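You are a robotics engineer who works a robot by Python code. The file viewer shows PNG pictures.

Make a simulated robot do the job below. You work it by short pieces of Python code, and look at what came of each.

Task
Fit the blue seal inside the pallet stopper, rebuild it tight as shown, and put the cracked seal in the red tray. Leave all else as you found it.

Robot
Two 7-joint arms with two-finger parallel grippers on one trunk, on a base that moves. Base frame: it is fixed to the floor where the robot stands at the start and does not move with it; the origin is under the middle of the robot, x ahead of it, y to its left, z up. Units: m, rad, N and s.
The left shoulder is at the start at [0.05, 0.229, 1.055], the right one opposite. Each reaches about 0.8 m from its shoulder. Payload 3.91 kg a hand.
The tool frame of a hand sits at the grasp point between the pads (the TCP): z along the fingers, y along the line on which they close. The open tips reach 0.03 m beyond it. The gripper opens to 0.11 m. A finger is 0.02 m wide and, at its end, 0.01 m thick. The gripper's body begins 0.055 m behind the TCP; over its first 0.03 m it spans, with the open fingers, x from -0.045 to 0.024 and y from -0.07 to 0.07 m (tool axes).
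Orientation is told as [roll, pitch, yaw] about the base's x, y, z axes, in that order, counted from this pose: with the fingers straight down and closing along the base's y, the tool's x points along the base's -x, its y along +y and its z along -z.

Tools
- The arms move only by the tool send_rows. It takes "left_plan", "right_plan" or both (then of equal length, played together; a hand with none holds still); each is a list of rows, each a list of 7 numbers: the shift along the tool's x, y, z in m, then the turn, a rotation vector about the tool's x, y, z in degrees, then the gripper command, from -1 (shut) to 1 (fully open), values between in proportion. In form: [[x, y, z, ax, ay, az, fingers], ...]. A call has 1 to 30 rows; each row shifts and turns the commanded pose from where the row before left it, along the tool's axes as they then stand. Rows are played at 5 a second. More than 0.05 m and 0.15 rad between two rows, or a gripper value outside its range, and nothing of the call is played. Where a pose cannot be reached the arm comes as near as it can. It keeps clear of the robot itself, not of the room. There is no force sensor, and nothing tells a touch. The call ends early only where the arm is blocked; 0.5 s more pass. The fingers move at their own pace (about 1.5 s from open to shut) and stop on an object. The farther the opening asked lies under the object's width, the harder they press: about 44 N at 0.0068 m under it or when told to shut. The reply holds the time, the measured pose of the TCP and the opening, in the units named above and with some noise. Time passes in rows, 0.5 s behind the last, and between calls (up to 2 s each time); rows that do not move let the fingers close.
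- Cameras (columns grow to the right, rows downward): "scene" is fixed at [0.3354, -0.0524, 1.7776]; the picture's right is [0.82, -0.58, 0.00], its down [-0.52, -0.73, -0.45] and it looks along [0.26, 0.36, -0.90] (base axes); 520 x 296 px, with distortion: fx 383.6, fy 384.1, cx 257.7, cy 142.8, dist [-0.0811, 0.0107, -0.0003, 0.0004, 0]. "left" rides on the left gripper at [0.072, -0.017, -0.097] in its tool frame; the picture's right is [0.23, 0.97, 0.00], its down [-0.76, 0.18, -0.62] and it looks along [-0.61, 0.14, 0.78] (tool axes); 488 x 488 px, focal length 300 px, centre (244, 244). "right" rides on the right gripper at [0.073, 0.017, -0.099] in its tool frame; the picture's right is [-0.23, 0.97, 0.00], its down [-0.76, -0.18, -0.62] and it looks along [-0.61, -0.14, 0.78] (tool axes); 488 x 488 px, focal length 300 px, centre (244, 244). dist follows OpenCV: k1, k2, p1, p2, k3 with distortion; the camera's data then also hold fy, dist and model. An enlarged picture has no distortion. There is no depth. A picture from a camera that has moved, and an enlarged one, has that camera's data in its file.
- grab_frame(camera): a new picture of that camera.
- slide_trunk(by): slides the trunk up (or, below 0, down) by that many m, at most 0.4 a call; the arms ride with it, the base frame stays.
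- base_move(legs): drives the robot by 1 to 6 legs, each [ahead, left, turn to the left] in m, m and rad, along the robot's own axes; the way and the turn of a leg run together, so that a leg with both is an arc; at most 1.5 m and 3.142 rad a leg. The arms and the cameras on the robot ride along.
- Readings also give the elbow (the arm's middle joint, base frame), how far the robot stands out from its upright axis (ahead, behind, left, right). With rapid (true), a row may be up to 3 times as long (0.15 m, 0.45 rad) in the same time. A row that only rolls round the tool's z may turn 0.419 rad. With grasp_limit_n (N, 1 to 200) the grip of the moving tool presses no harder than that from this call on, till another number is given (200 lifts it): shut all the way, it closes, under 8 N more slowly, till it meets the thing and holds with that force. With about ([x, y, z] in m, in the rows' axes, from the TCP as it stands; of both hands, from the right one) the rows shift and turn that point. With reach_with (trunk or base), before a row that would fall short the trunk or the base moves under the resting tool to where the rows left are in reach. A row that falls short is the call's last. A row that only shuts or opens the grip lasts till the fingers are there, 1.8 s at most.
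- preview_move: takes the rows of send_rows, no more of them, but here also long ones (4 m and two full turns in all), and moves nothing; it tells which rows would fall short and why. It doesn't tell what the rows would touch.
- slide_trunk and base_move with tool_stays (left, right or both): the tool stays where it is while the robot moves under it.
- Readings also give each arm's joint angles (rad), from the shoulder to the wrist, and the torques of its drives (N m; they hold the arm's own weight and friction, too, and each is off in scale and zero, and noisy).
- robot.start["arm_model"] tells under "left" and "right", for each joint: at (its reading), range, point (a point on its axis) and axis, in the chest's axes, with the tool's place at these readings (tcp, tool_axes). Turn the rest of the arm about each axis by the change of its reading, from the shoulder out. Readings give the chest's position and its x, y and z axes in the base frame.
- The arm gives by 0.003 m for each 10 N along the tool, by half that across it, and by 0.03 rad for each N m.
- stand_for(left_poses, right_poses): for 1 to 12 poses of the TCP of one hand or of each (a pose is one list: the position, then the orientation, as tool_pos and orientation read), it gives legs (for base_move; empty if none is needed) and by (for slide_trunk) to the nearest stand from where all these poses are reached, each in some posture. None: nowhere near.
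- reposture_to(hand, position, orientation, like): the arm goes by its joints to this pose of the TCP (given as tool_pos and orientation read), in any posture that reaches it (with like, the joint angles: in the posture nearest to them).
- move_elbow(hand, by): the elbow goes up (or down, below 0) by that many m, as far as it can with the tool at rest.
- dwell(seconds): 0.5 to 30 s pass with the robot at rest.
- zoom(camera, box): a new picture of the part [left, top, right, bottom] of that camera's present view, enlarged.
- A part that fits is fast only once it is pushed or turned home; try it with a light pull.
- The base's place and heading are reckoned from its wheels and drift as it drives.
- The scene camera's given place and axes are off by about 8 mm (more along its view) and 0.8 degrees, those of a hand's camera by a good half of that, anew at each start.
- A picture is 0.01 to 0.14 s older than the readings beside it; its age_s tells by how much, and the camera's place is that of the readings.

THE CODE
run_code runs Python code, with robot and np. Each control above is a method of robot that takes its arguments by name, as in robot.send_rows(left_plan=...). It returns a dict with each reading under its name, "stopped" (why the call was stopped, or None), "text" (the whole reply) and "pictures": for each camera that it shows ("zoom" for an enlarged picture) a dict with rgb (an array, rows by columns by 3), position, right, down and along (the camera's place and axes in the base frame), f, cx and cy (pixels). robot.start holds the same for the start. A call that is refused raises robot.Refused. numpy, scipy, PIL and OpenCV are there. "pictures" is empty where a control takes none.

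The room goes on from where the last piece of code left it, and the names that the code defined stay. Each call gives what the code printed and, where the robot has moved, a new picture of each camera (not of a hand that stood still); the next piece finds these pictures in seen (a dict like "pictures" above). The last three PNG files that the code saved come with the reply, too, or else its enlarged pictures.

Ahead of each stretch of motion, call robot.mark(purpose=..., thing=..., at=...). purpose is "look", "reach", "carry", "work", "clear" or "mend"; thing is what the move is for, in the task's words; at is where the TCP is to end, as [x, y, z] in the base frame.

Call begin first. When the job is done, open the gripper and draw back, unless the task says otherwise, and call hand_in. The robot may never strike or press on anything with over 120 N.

Request:
begin()

```text
The code runs in /workdir/runs/start0.
time_s: 0.0
left_tool_pos: [0.3195, 0.4512, 1.0827]
left_orientation: [0.0, 0.0, 0.0]
left_opening: 0.11
left_joint angles: [0.26, 2.046, 0.079, 1.799, 2.114, -1.787, 0.244]
left_joint torques: [5.29, 14.26, 3.52, -1.91, -0.01, -0.07, 0.03]
left_elbow: [0.0321, 0.5017, 1.2017]
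right_tool_pos: [0.352, 0.0257, 1.0897]
right_orientation: [0.0, 0.0, 0.001]
right_opening: 0.1101
right_joint angles: [1.967, 0.157, -1.286, 1.602, -1.147, 1.88, -1.571]
right_joint torques: [12.32, 2.15, 5.15, -1.38, -0.09, -0.14, 0.01]
right_elbow: [0.3301, -0.2581, 1.1793]
trunk travel left (down, up): [-0.275, 0.228]
robot x, y, heading: [-0.0022, -0.0011, -0.003]
stands out: [0.406, 0.295, 0.571, 0.317]
chest position: [-0.0002, -0.0006, 1.0566]
chest axes: [[1.0, 0.0, 0.0], [0.0, 1.0, 0.0], [0.0, 0.0, 1.0]]
at 0 s; pictures: scene, right, left
```

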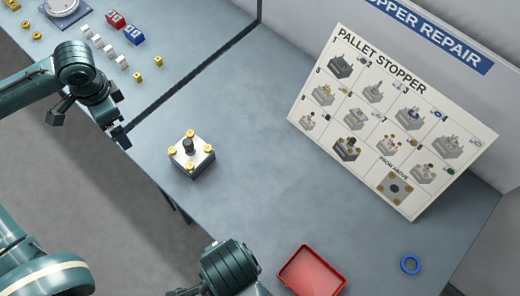

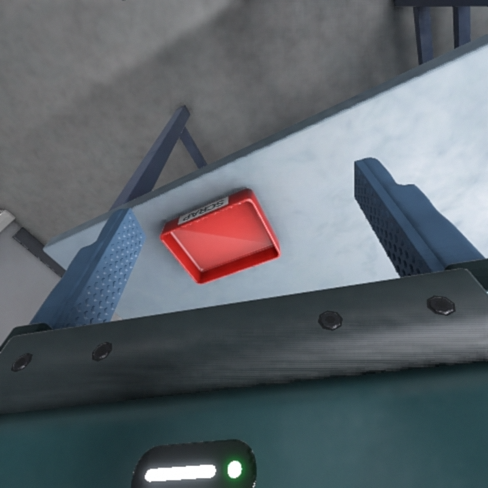

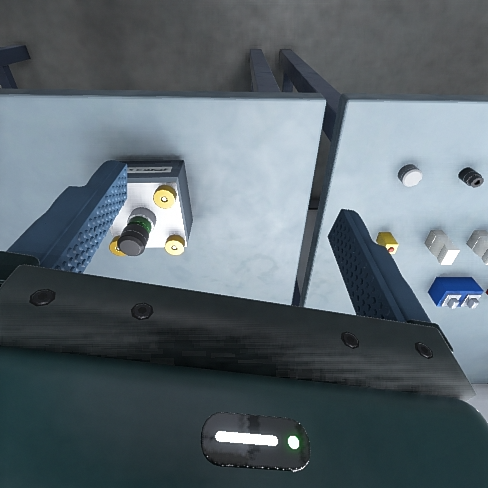

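```python
from PIL import Image
import cv2
def save(p,name,scale=1):
    im=Image.fromarray(p['rgb'])
    if scale!=1: im=im.resize((int(im.width*scale),int(im.height*scale)),Image.LANCZOS)
    im.save(name)
r=robot.zoom(camera='scene',box=[280,10,510,230])
print(r['text']); p=r['pictures']['zoom']; print(p['rgb'].shape,{k:v for k,v in p.items() if k!='rgb'})
save(p,'a.png',2)
r=robot.zoom(camera='scene',box=[155,115,230,190]);save(r['pictures']['zoom'],'b.png',2)
r=robot.zoom(camera='left',box=[90,140,210,260]);save(r['pictures']['zoom'],'c.png',2)
print(robot.start.keys())
```

```text
1.29 times; it has an f, cx and cy of its own
(295, 520, 3) {'position': array([ 0.3354, -0.0524,  1.7776]), 'right': array([ 0.8161, -0.5779,  0.    ]), 'down': array([-0.5175, -0.7309, -0.445 ]), 'along': array([ 0.2571,  0.3632, -0.8955]), 'f': 493.8, 'cx': 149.6, 'cy': 178.5, 'age_s': 0.046}
dict_keys(['stopped', 'text', 'time_s', 'left_tool_pos', 'left_orientation', 'left_opening', 'left_joint angles', 'left_joint torques', 'left_elbow', 'right_tool_pos', 'right_orientation', 'right_opening', 'right_joint angles', 'right_joint torques', 'right_elbow', 'trunk travel left (down, up)', 'robot x, y, heading', 'stands out', 'chest position', 'chest axes', 'pictures', 'arm_model'])
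at 0 s; pictures: a.png, b.png, c.png
```

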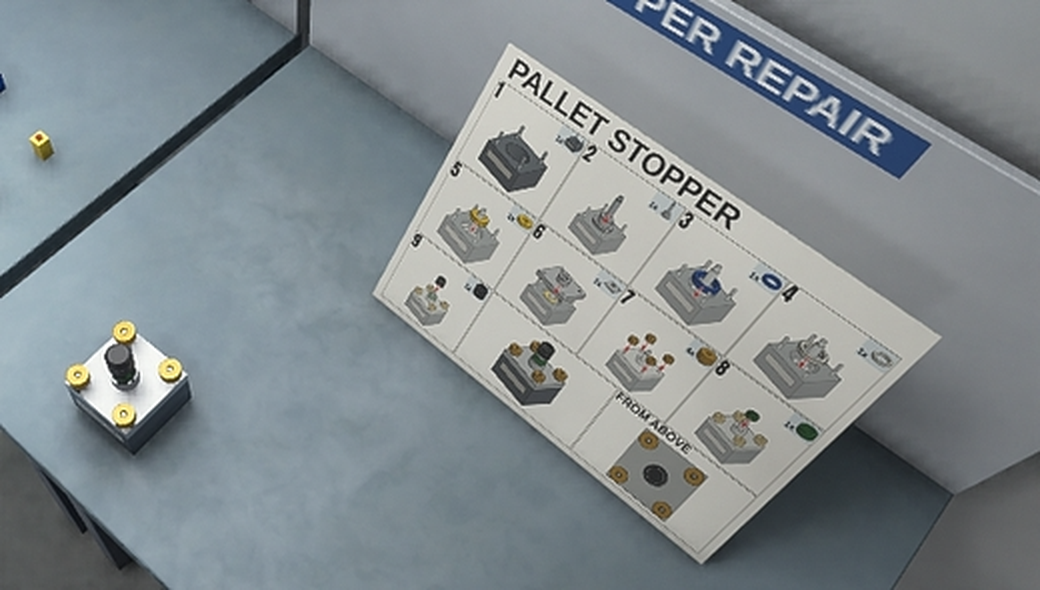

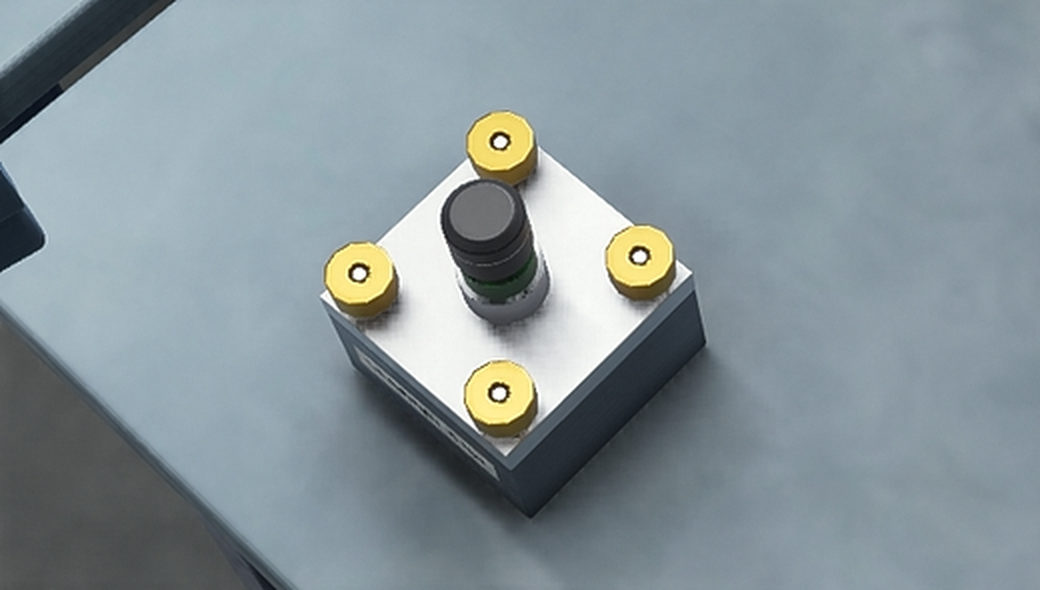

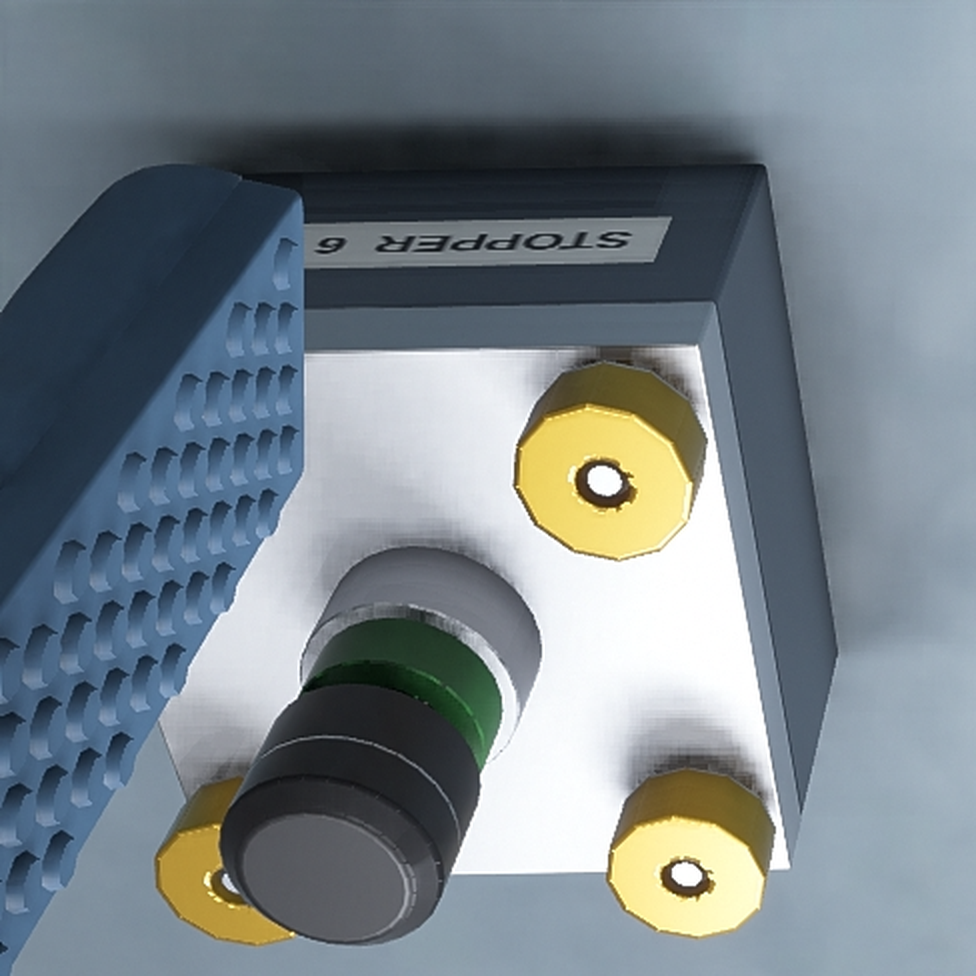

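```python
def Z(cam,box,name,scale=2):
    r=robot.zoom(camera=cam,box=box);p=r['pictures']['zoom'];save(p,name,scale);return p
Z('scene',[315,40,400,88],'a.png',2.5)
Z('scene',[385,88,485,165],'b.png',2.5)
Z('scene',[292,78,378,126],'c.png',2.5)
```

```text
at 0 s; pictures: a.png, b.png, c.png
```

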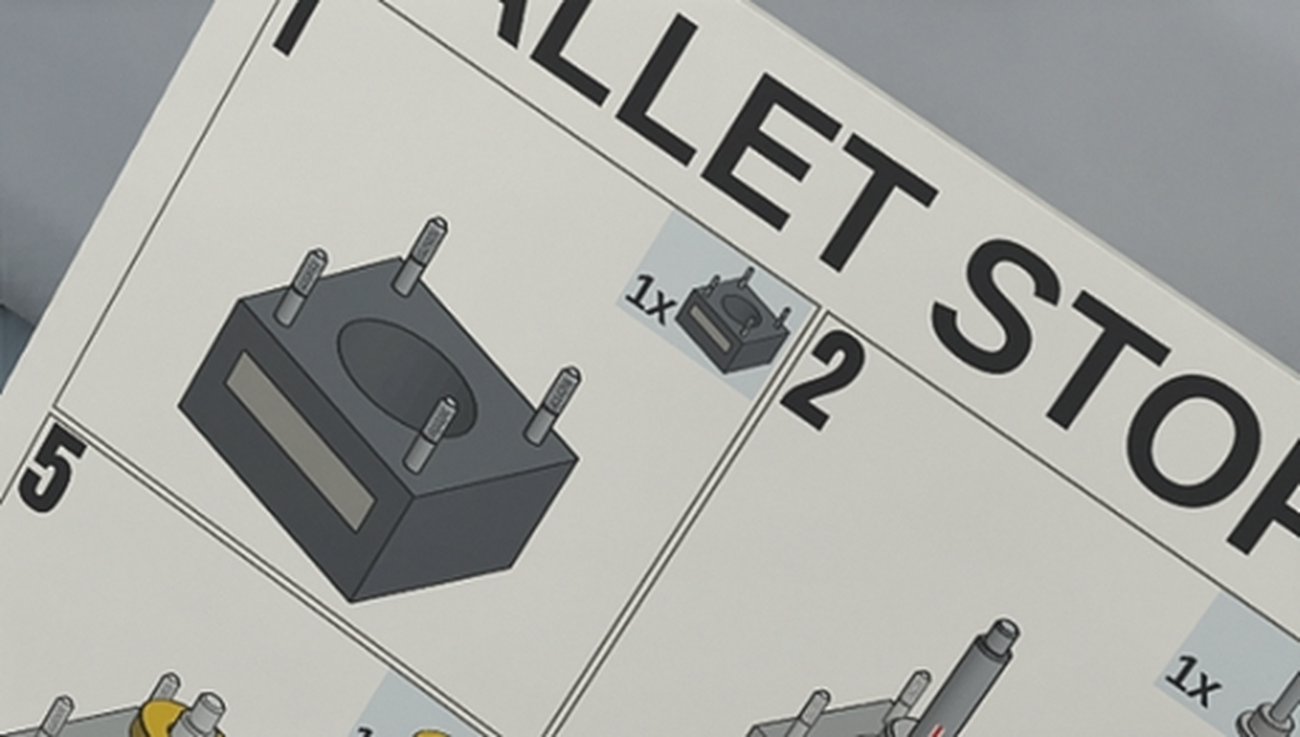

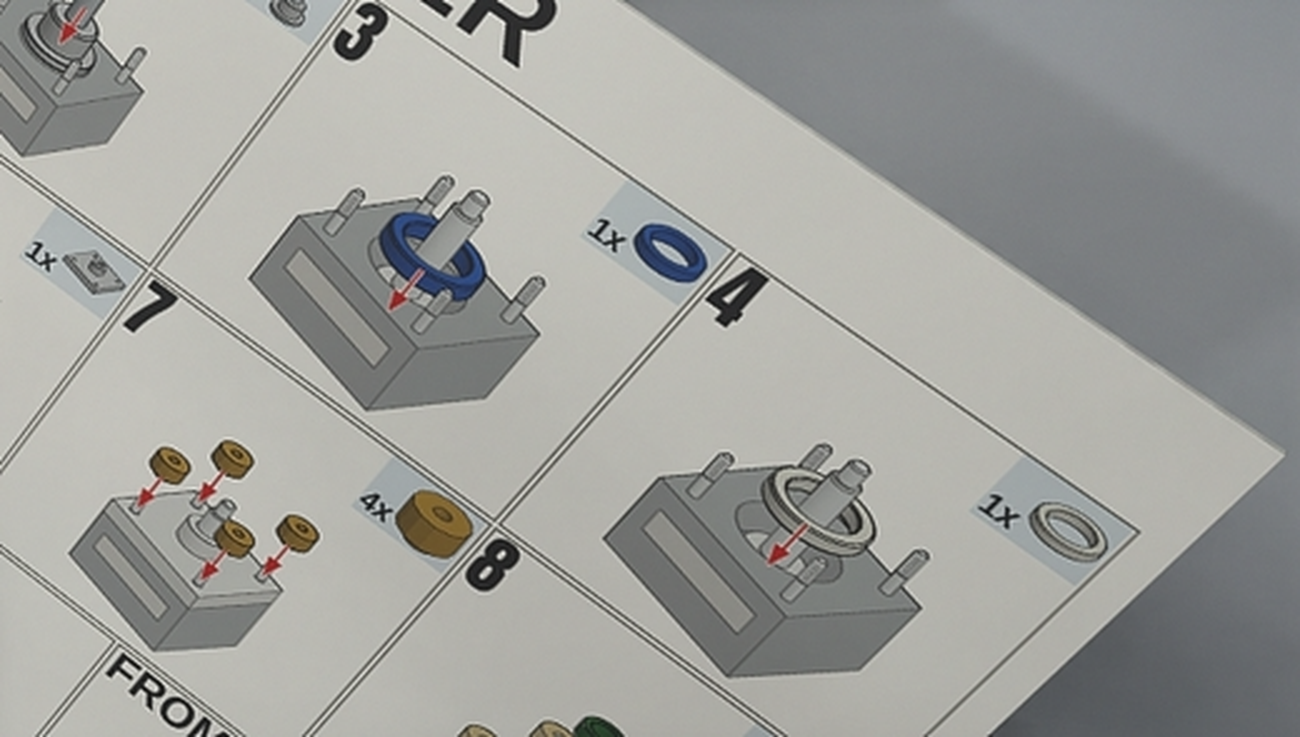

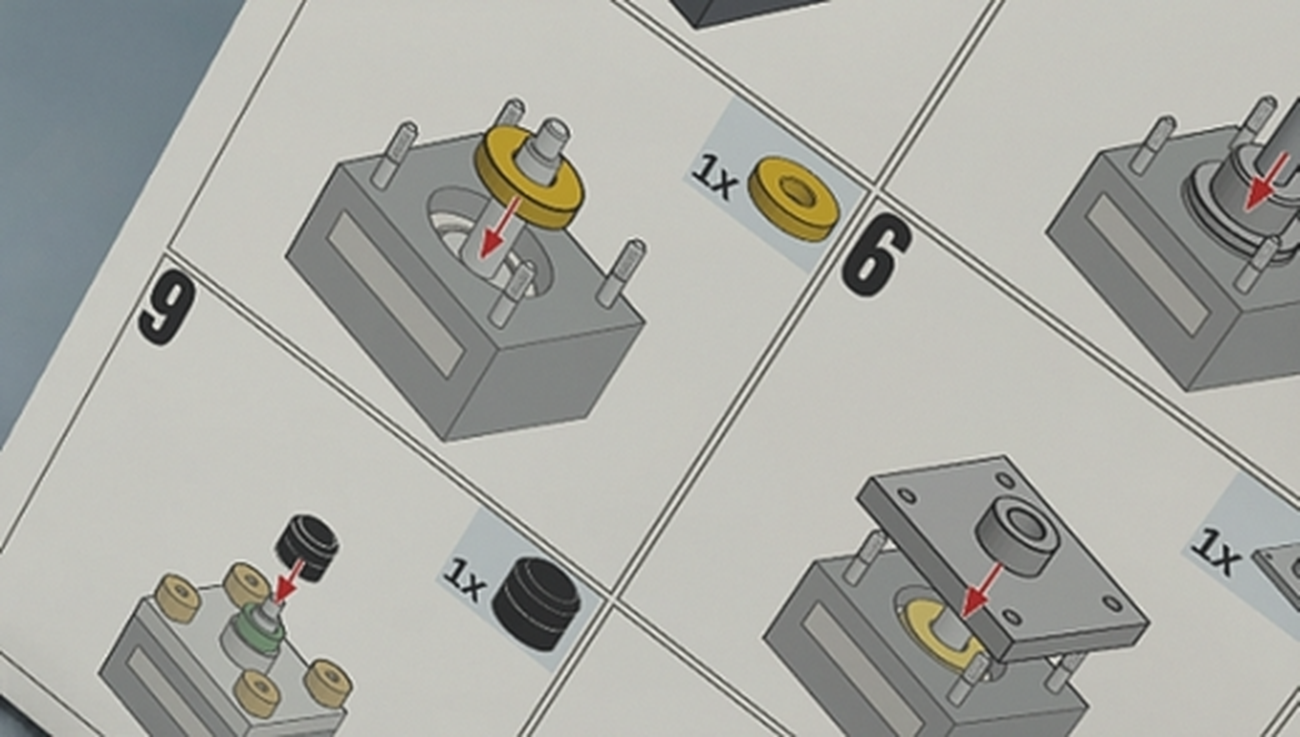

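```python
Z('scene',[345,68,425,113],'a.png',2.5)
Z('scene',[375,152,470,210],'b.png',2.5)
Z('scene',[296,112,386,166],'c.png',2.5)
```

```text
at 0 s; pictures: a.png, b.png, c.png
```

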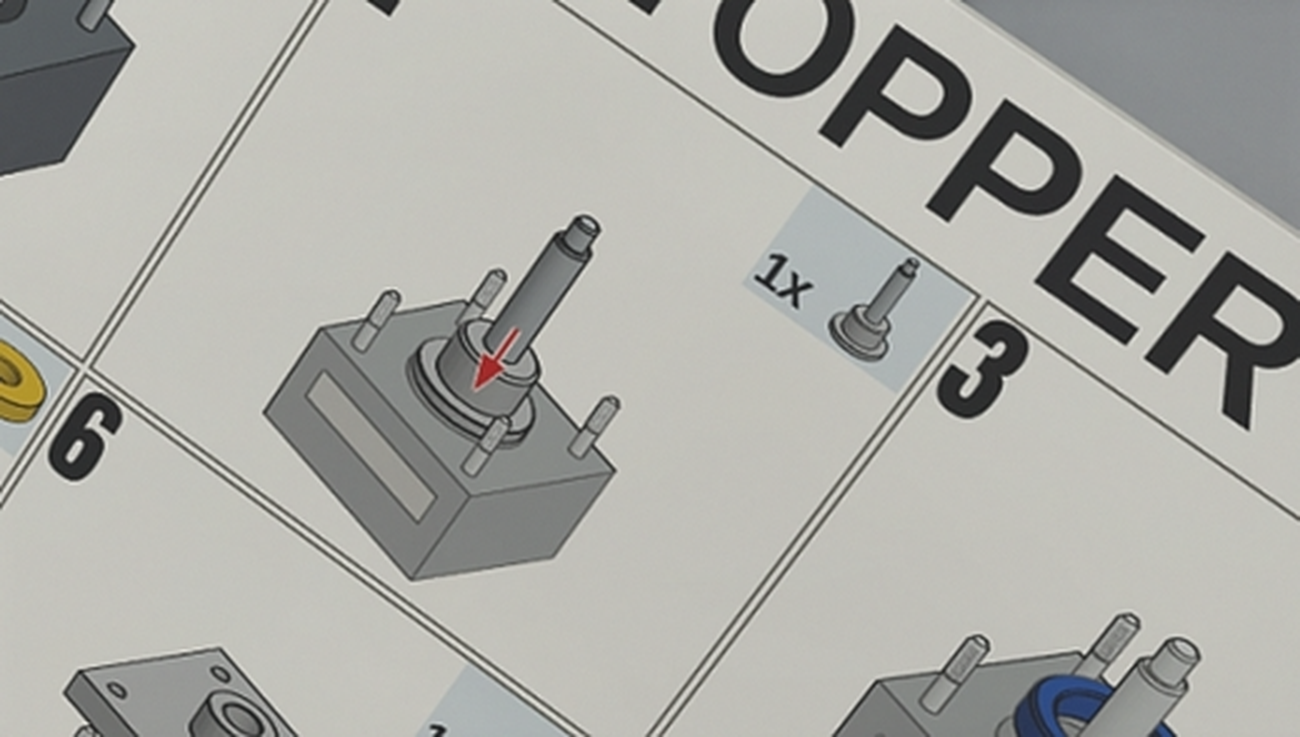

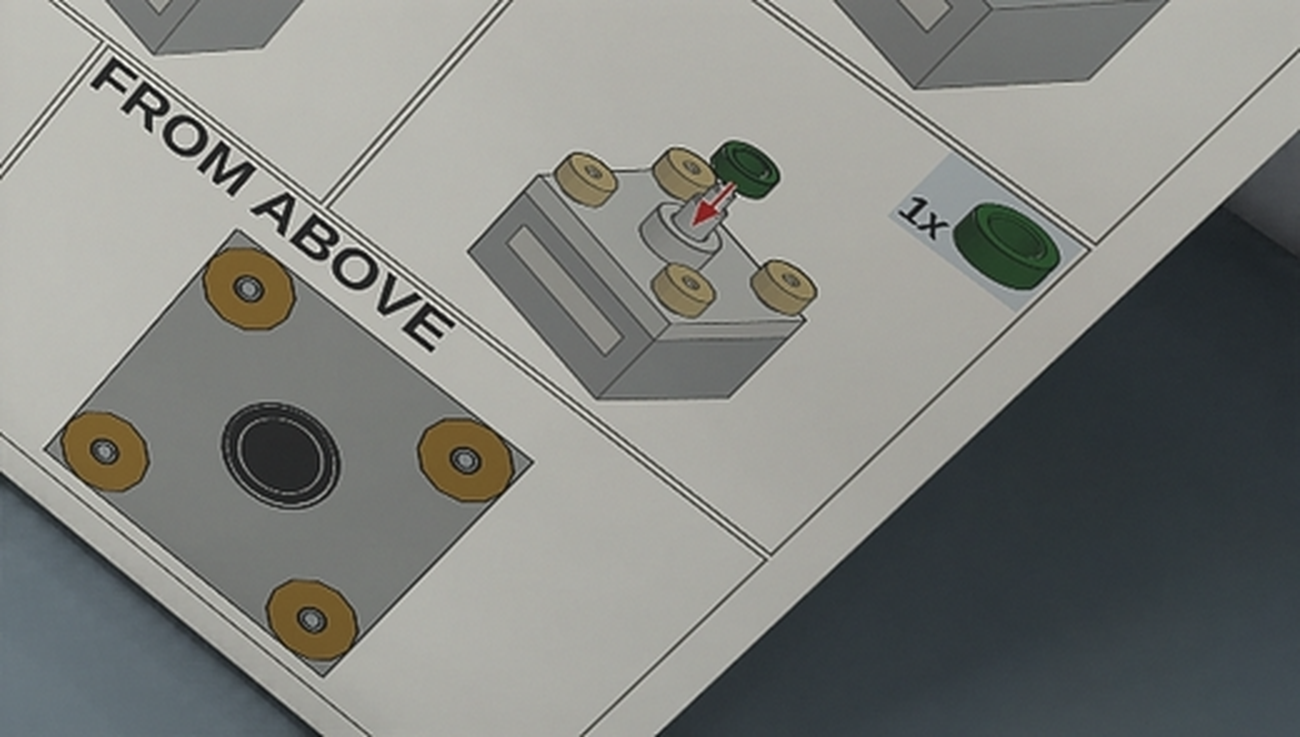

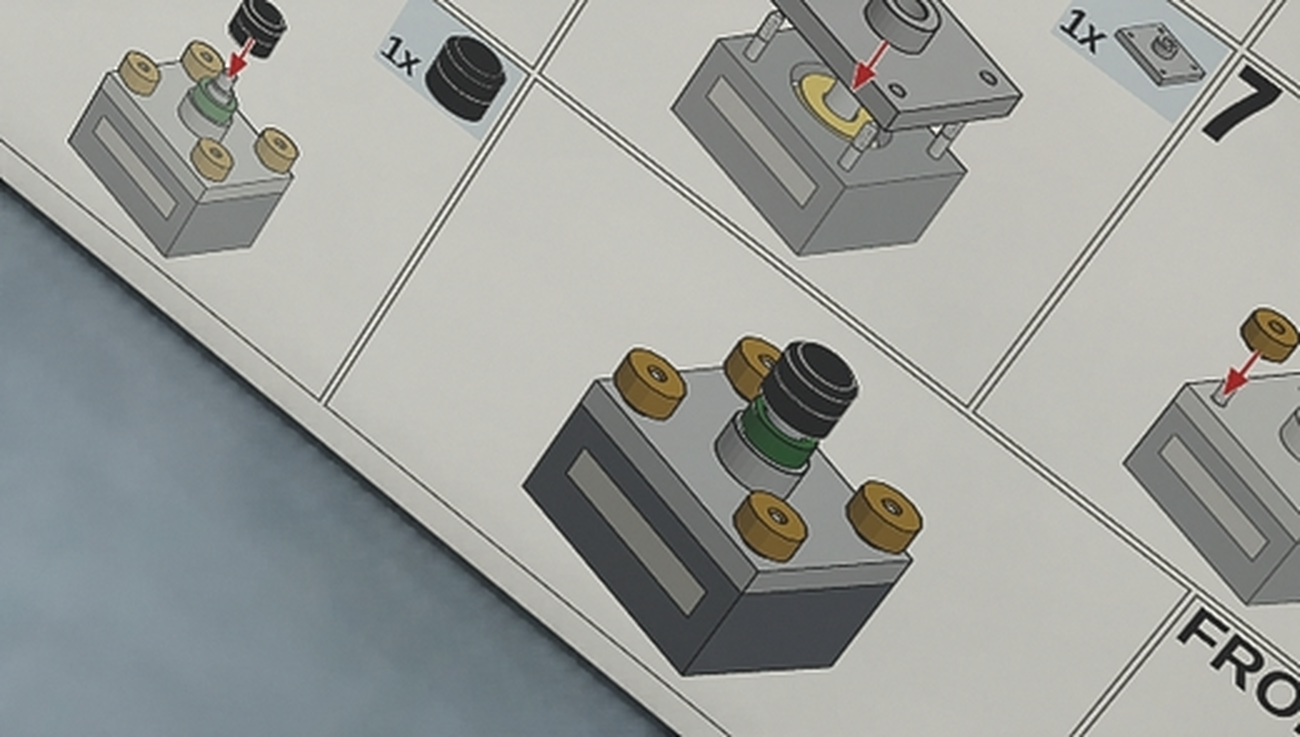

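```python
pS1=Z('scene',[150,130,236,178],'a.png',2.5)
pS2=Z('scene',[370,240,456,290],'b.png',2.5)
pS3=Z('scene',[250,225,375,296],'c.png',2.5)
for p in (pS1,pS2,pS3): print({k:v for k,v in p.items() if k!='rgb'})
for c,p in robot.start['pictures'].items(): print(c,{k:v for k,v in p.items() if k!='rgb'})
print(robot.start['arm_model'])
```

```text
{'position': array([ 0.3354, -0.0524,  1.7776]), 'right': array([ 0.8161, -0.5779,  0.    ]), 'down': array([-0.5175, -0.7309, -0.445 ]), 'along': array([ 0.2571,  0.3632, -0.8955]), 'f': 2299.7, 'cx': 650.3, 'cy': 80.0, 'age_s': 0.046}
{'position': array([ 0.3354, -0.0524,  1.7776]), 'right': array([ 0.8161, -0.5779,  0.    ]), 'down': array([-0.5175, -0.7309, -0.445 ]), 'along': array([ 0.2571,  0.3632, -0.8955]), 'f': 2102.1, 'cx': -613.6, 'cy': -538.6, 'age_s': 0.046}
{'position': array([ 0.3354, -0.0524,  1.7776]), 'right': array([ 0.8161, -0.5779,  0.    ]), 'down': array([-0.5175, -0.7309, -0.445 ]), 'along': array([ 0.2571,  0.3632, -0.8955]), 'f': 1533.6, 'cx': 36.1, 'cy': -329.5, 'age_s': 0.046}
scene {'position': array([ 0.3354, -0.0524,  1.7776]), 'right': array([ 0.8161, -0.5779,  0.    ]), 'down': array([-0.5175, -0.7309, -0.445 ]), 'along': array([ 0.2571,  0.3632, -0.8955]), 'f': 383.6, 'cx': 257.7, 'cy': 142.8, 'fy': 384.1, 'dist': array([-0.0811,  0.0107, -0.0003,  0.0004,  0.    ]), 'model': 'radial', 'age_s': 0.046}
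right {'position': array([0.2772, 0.0421, 1.1867]), 'right': array([ 2.303e-01,  9.731e-01, -9.000e-04]), 'down': array([ 0.7614, -0.1797,  0.6229]), 'along': array([ 0.6059, -0.1441, -0.7823]), 'f': 299.7, 'cx': 244.0, 'cy': 244.0, 'age_s': 0.04}
left {'position': array([0.2473, 0.4334, 1.18  ]), 'right': array([-2.282e-01,  9.736e-01,  6.000e-04]), 'down': array([0.762 , 0.1783, 0.6225]), 'along': array([ 0.6059,  0.1425, -0.7826]), 'f': 299.7, 'cx': 244.0, 'cy': 244.0, 'age_s': 0.04}
{'left': {'at': [0.25988, 2.0464, 0.07837, 1.80013, 2.11342, -1.78687, 0.24504], 'range': [[-1.15192, 2.96706], [-0.40143, 2.56563], [-2.56563, 2.56563], [0.03491, 2.51327], [-2.86234, 2.86234], [-2.00713, 2.00713], [-3.00197, 3.00197]], 'point': [[0.05, 0.1646, 0.0], [0.05, 0.229, 0.0], [0.0391, 0.3117, 0.0412], [0.0325, 0.5039, 0.1436], [0.1254, 0.4983, 0.1743], [0.3187, 0.4499, 0.218], [0.3187, 0.4499, 0.163]], 'axis': [[0.0, -1.0, 0.0], [0.9664, 0.0, 0.2569], [0.1176, -0.889, -0.4425], [0.3034, 0.4564, -0.8364], [-0.9476, 0.237, -0.2143], [-0.2426, -0.9701, -0.0001], [0.0, -0.0001, 1.0]], 'slides': [False, False, False, False, False, False, False], 'tcp': [0.3187, 0.4499, 0.028], 'tool_axes': [[-1.0, 0.0001, 0.0], [0.0001, 1.0, 0.0001], [0.0, 0.0001, -1.0]]}, 'right': {'at': [1.96751, 0.15638, -1.28613, 1.60256, -1.14668, 1.87955, -1.5701], 'range': [[-1.15192, 2.96706], [-0.40143, 2.56563], [-2.56563, 2.56563], [0.03491, 2.51327], [-2.86234, 2.86234], [-2.00713, 2.00713], [-3.00197, 3.00197]], 'point': [[0.05, -0.1646, 0.0], [0.05, -0.229, 0.0], [0.1347, -0.2435, 0.0355], [0.333, -0.2583, 0.1246], [0.3513, -0.1694, 0.1617], [0.3514, 0.0249, 0.2238], [0.3514, 0.025, 0.1688]], 'axis': [[0.0, -1.0, 0.0], [0.3863, 0.0, -0.9224], [0.9111, -0.1557, 0.3816], [-0.4111, -0.2774, 0.8684], [0.0004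, 0.9525, 0.3044], [-1.0, 0.0002, 0.0006], [-0.0006, 0.0006, -1.0]], 'slides': [False, False, False, False, False, False, False], 'tcp': [0.3513, 0.025, 0.0338], 'tool_axes': [[-1.0, 0.0009, 0.0006], [0.0009, 1.0, 0.0006], [-0.0006, 0.0006, -1.0]]}}
at 0 s; pictures: a.png, b.png, c.png
```

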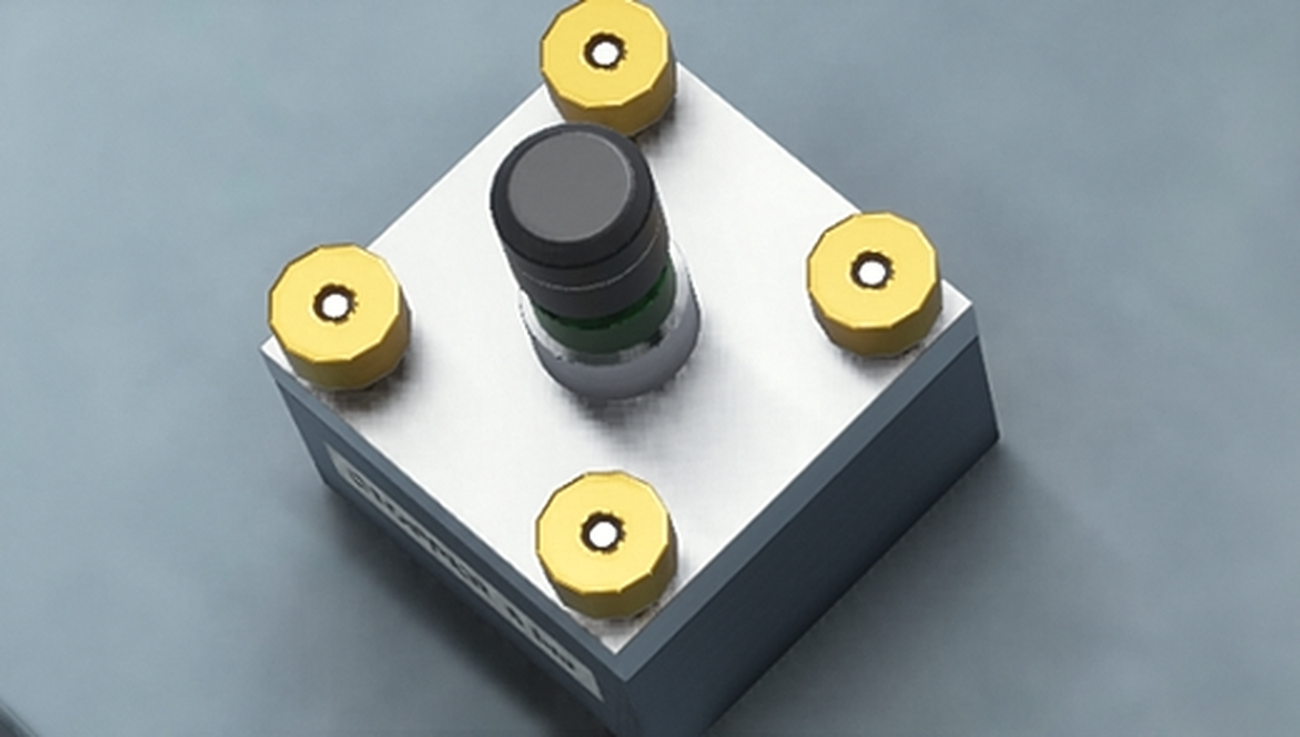

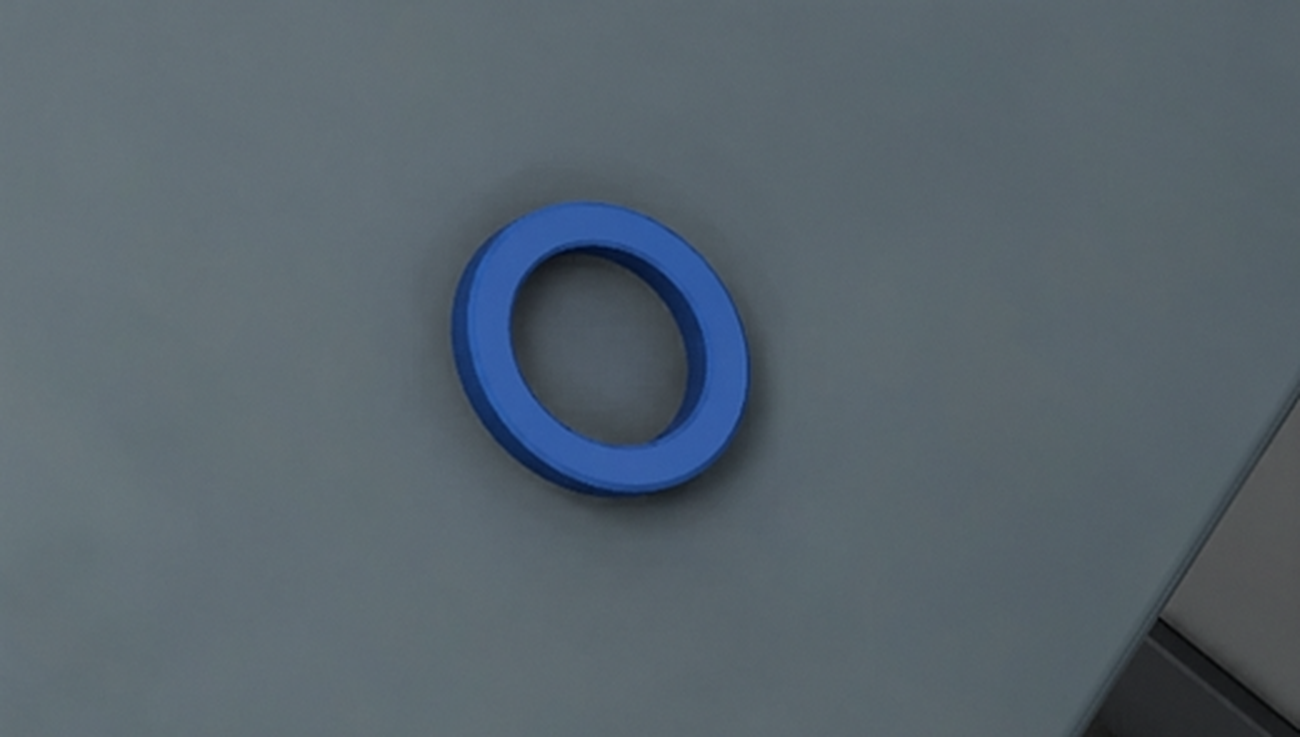

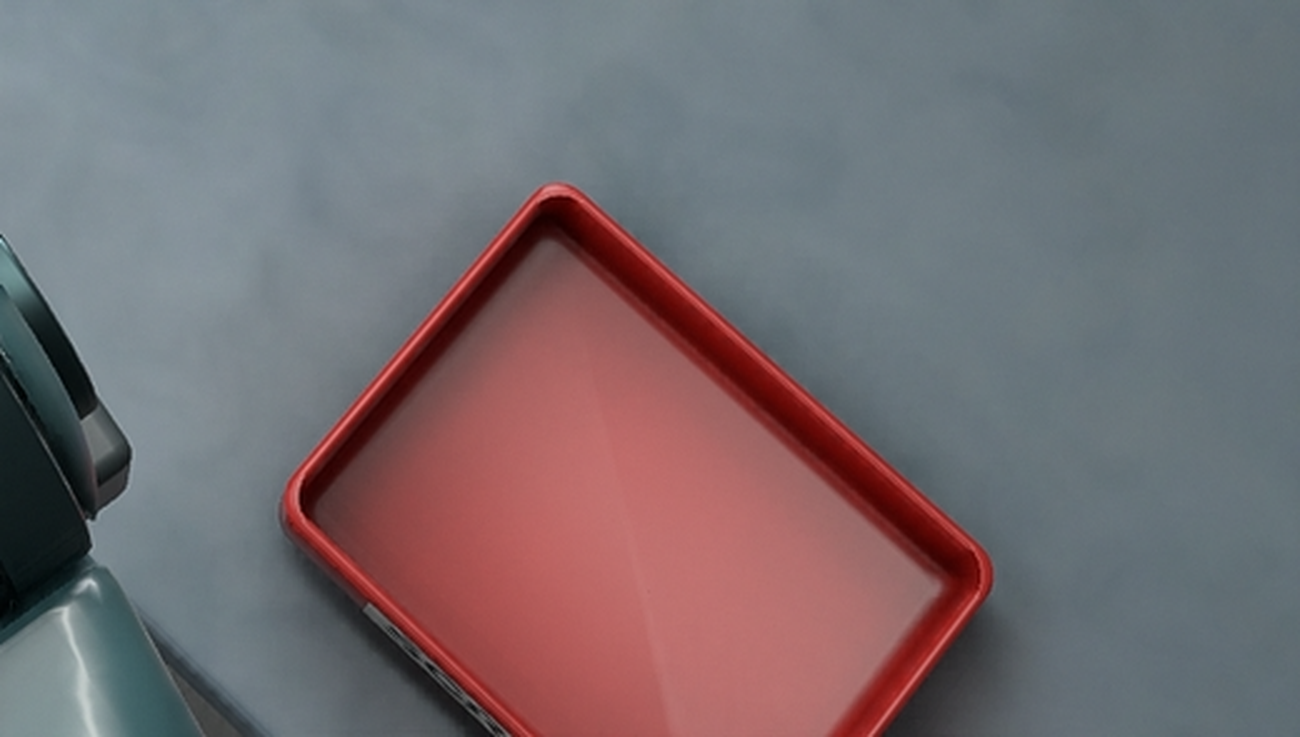

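```python
from scipy.spatial.transform import Rotation as Rot
from scipy.optimize import least_squares
np.set_printoptions(precision=4,suppress=True,linewidth=150)
def ray(p,u,v,s=1):
    # u,v in saved image scaled by s (continuous coords)
    u=u/s;v=v/s
    x=(u-p['cx'])/p['f'];y=(v-p['cy'])/p.get('fy',p['f'])
    if 'dist' in p and p['dist'] is not None:
        K=np.eye(3)
        xy=cv2.undistortPoints(np.array([[[x,y]]],float),K,np.array(p['dist'],float))[0,0];x,y=xy
    d=p['along']+x*p['right']+y*p['down']
    return np.array(p['position']),d/np.linalg.norm(d)
def onz(p,u,v,z,s=1):
    o,d=ray(p,u,v,s);return o+d*(z-o[2])/d[2]
def proj(p,X,s=1):
    X=np.atleast_2d(X)-p['position'];z=X@p['along']
    x=X@p['right']/z;y=X@p['down']/z
    if 'dist' in p and p['dist'] is not None:
        k=p['dist'];r2=x*x+y*y;g=1+k[0]*r2+k[1]*r2*r2;x,y=x*g+2*k[2]*x*y+k[3]*(r2+2*x*x),y*g+k[2]*(r2+2*y*y)+2*k[3]*x*y
    return np.c_[x*p['f']+p['cx'],y*p.get('fy',p['f'])+p['cy']]*s
def tri(rays):
    A=np.zeros((3,3));b=np.zeros(3)
    for o,d in rays:
        M=np.eye(3)-np.outer(d,d);A+=M;b+=M@o
    X=np.linalg.solve(A,b)
    return X,[float(np.linalg.norm((np.eye(3)-np.outer(d,d))@(X-o))) for o,d in rays]
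pL0=Z('left',[90,140,210,260],'c.png',2)
pS0=Z('scene',[155,115,230,190],'b.png',2)
print({k:v for k,v in pL0.items() if k!='rgb'})
pairs={'stud near-left':((604,481),(359,273)),'stud far-left':((689,875),(501,142)),'cap top':((324,877),(482,215)),
'cover corner near-left':((698,346),(321,296)),'base corner near left':((765,166),(355,367))}
for k,(a,b) in pairs.items():
    print(k,tri([ray(pL0,*a,2),ray(pS0,*b,2)]))
```

```text
{'position': array([0.2473, 0.4334, 1.18  ]), 'right': array([-0.2282,  0.9736,  0.0006]), 'down': array([0.762 , 0.1783, 0.6225]), 'along': array([ 0.6059,  0.1425, -0.7826]), 'f': 1218.8, 'cx': 626.3, 'cy': 422.9, 'age_s': 0.04}
stud near-left (array([0.3965, 0.3933, 0.9408]), [0.0017977025383118241, 0.0017977025383118595])
stud far-left (array([0.4551, 0.408 , 0.9381]), [0.000543004171005932, 0.0005430041710058897])
cap top (array([0.4337, 0.372 , 0.9726]), [0.001674336192729699, 0.0016743361927296382])
cover corner near-left (array([0.3841, 0.4003, 0.928 ]), [0.0021732904659151, 0.0021732904659151537])
base corner near left (array([0.3842, 0.3995, 0.8758]), [0.0029685624111757186, 0.0029685624111757034])
at 0 s; pictures: c.png, b.png
```

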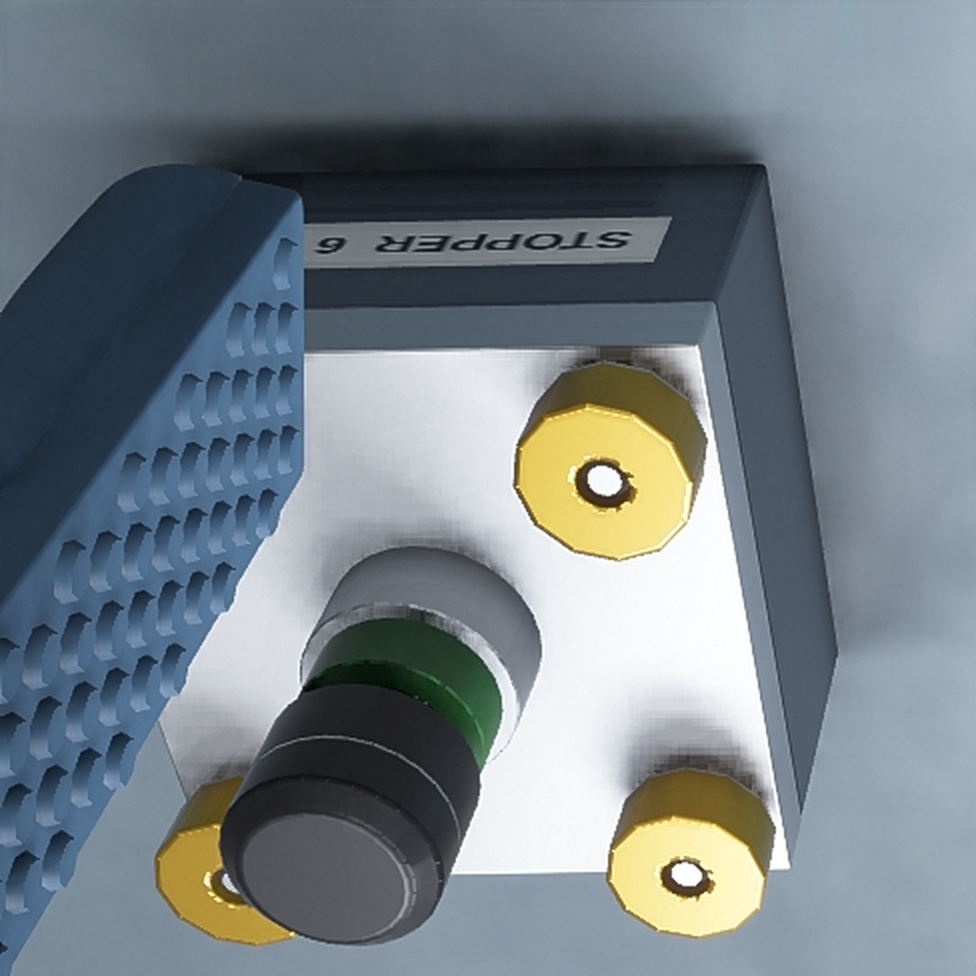

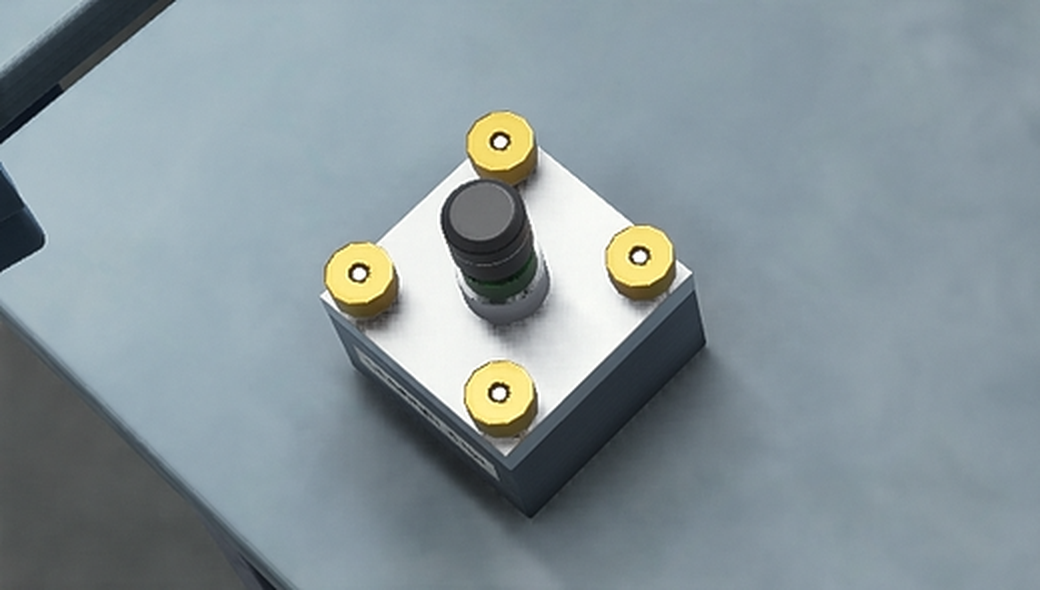

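```python
S=robot.start['pictures']['scene'];zt=0.875
print('seal',onz(pS2,608,345,zt+.006,2.5), np.linalg.norm(onz(pS2,470,330,zt+.006,2.5)-onz(pS2,749,360,zt+.006,2.5)))
for uv in [(555,185),(283,505),(992,575)]: print('tray',onz(pS3,*uv,zt+.025,2.5))
for n,uv in dict(edge1=(123,150),edge2=(200,228),edge3=(260,288),backL=(258,27),backR=(501,193),right=(440,290),boardL=(287,118),boardR=(412,221)).items(): print(n,onz(S,*uv,zt))
for uv in [(359,273),(501,142),(639,257),(499,393)]: print('stud',onz(pS0,*uv,.940,2))
for uv in [(321,296),(510,458),(692,272)]: print('corner',onz(pS0,*uv,.928,2))
R0=robot.start['pictures']['right']
save(R0,'a.png',2);save(S,'b.png',2.5);save(robot.start['pictures']['left'],'c.png',2)
```

```text
seal [ 0.7007 -0.1453  0.881 ] 0.04521409779438624
tray [0.526 0.035 0.9  ]
tray [0.4347 0.0152 0.9   ]
tray [ 0.5513 -0.0851  0.9   ]
edge1 [0.2931 0.5012 0.875 ]
edge2 [0.3518 0.2085 0.875 ]
edge3 [0.3896 0.0154 0.875 ]
backL [0.8278 0.6417 0.875 ]
backR [ 1.0178 -0.161   0.875 ]
right [ 0.7165 -0.2284  0.875 ]
boardL [0.7029 0.329  0.875 ]
boardR [ 0.7774 -0.0747  0.875 ]
stud [0.3952 0.3924 0.94  ]
stud [0.4545 0.4065 0.94  ]
stud [0.4687 0.3471 0.94  ]
stud [0.4098 0.3327 0.94  ]
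corner [0.3824 0.3986 0.928 ]
corner [0.4026 0.3178 0.928 ]
corner [0.4813 0.3388 0.928 ]
at 0 s; pictures: a.png, b.png, c.png
```

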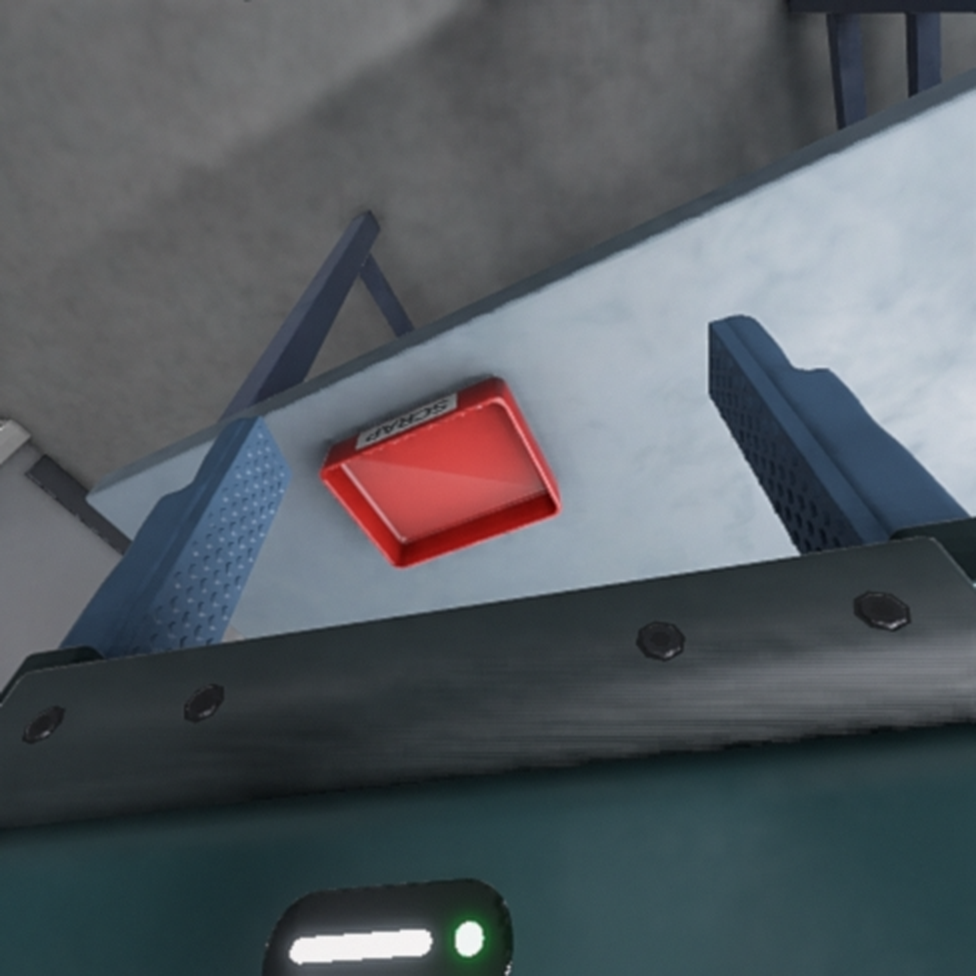

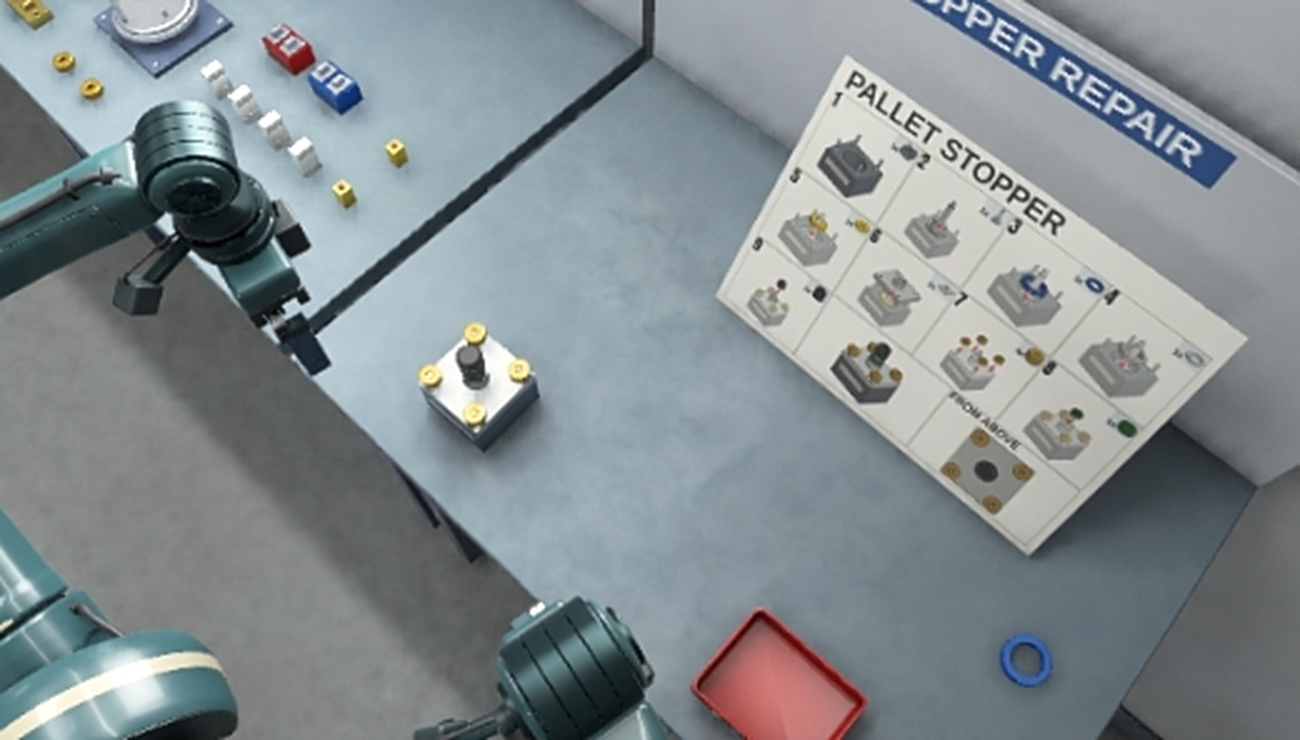

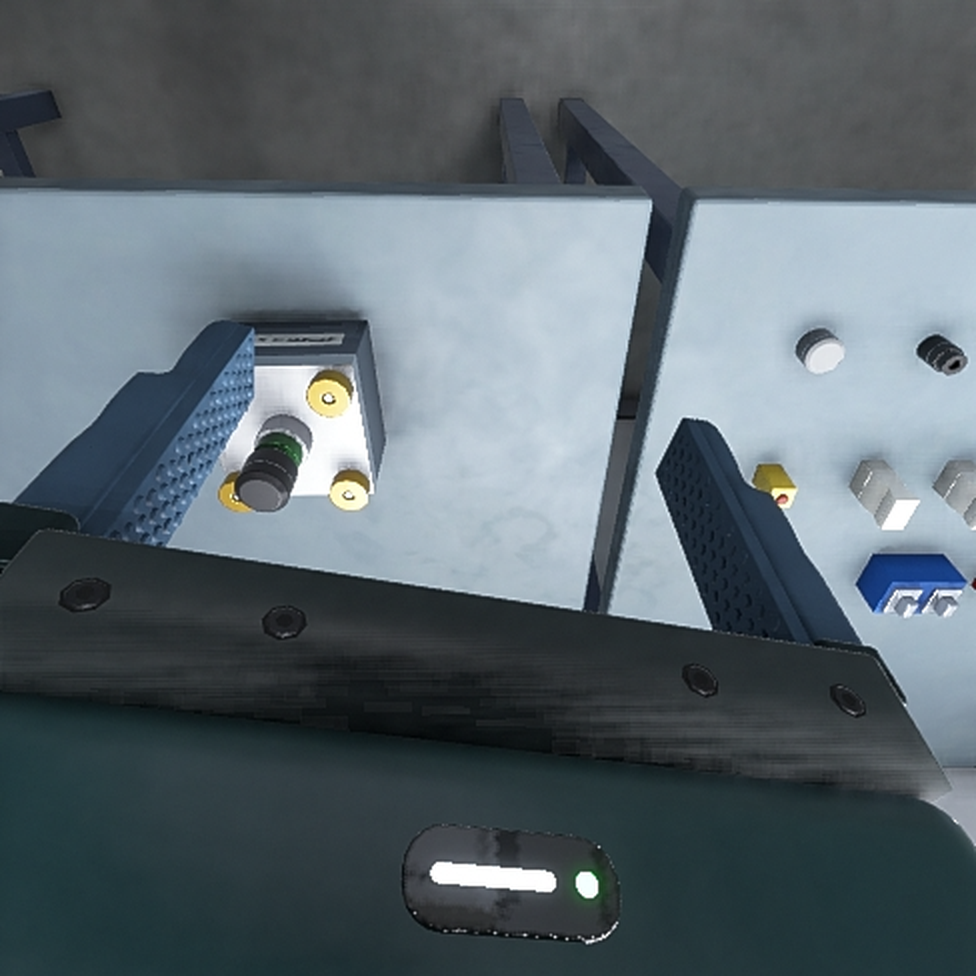

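```python
L0=robot.start['pictures']['left']
th=np.radians(11.3);U=np.array([np.cos(th),np.sin(th),0]);V=np.array([-np.sin(th),np.cos(th),0])
def uv(p): return np.array([p@U,p@V,p[2]])
def xy(u,v,z): return u*U+v*V+np.array([0,0,z])
for a in [(512,100),(572,100),(55,100)]: print('foot',uv(onz(L0,*a,0,2)))
for a in [(0,192),(650,198),(585,608)]: print('edge',uv(onz(L0,*a,zt,2)))
print('right cam', uv(onz(R0,247,0,0.05,2)), onz(R0,247,0,0.05,2), uv(onz(R0,370,213,0,2)))
print(robot.stand_for(left_poses=[[.433,.37,.96,0,0,0.2],[.433,.37,1.08,0,0,0.2],[.55,.25,.905,0,0,.2]],right_poses=[[.70,-.145,.905,0,0,0.2],[.46,.27,.92,0,0,.2],[.49,-.03,.93,0,0,.2]])['text'])
# finger model vs picture
R_0=np.diag([-1.,1,-1])
def Rof(o): return Rot.from_euler('xyz',o).as_matrix()@R_0
def oof(R): return Rot.from_matrix(R@R_0).as_euler('xyz')
st=robot.start
for h,P in (('left',L0),('right',R0)):
    p=np.array(st[h+'_tool_pos']);R=Rof(st[h+'_orientation'])
    print(h,R.T@(P['position']-p),R.T@P['right'],R.T@P['down'],R.T@P['along'])
    for x in(-.01,.01):
        for y in(-.055,.055): print(x,y,proj(P,p+R@[x,y,.03],2))
Z('left',[40,140,150,250],'a.png',2);Z('left',[315,195,425,305],'b.png',2);Z('scene',[70,100,156,156],'c.png',2.5)
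```

```text
foot [0.4413 0.4208 0.    ]
foot [0.4381 0.5204 0.    ]
foot [ 0.4663 -0.3373  0.    ]
edge [0.4009 0.1513 0.875 ]
edge [0.3935 0.455  0.875 ]
edge [0.686  0.4636 0.875 ]
right cam [ 0.1207 -0.331   0.05  ] [ 0.1832 -0.301   0.05  ] [ 0.4551 -0.335   0.    ]
legs: [[0.15, 0.075, 0.0], [0.0, 0.0, 0.262]]
by: 0.0
left [ 0.0722 -0.0178 -0.0973] [ 0.2282  0.9736 -0.0006] [-0.762   0.1783 -0.6225] [-0.6059  0.1425  0.7826]
-0.01 -0.055 [[259.0497 391.3475]]
-0.01 0.055 [[683.2077 474.3934]]
0.01 -0.055 [[258.7561 313.2776]]
0.01 0.055 [[717.7485 411.4237]]
right [ 0.0748  0.0165 -0.097 ] [-0.2313  0.9729  0.0009] [-0.7612 -0.1805 -0.6229] [-0.6058 -0.1447  0.7823]
-0.01 -0.055 [[302.6075 481.7812]]
-0.01 0.055 [[724.2424 399.1169]]
0.01 -0.055 [[268.912  420.0048]]
0.01 0.055 [[724.916  322.4193]]
at 0 s; pictures: scene, a.png, b.png, c.png
```

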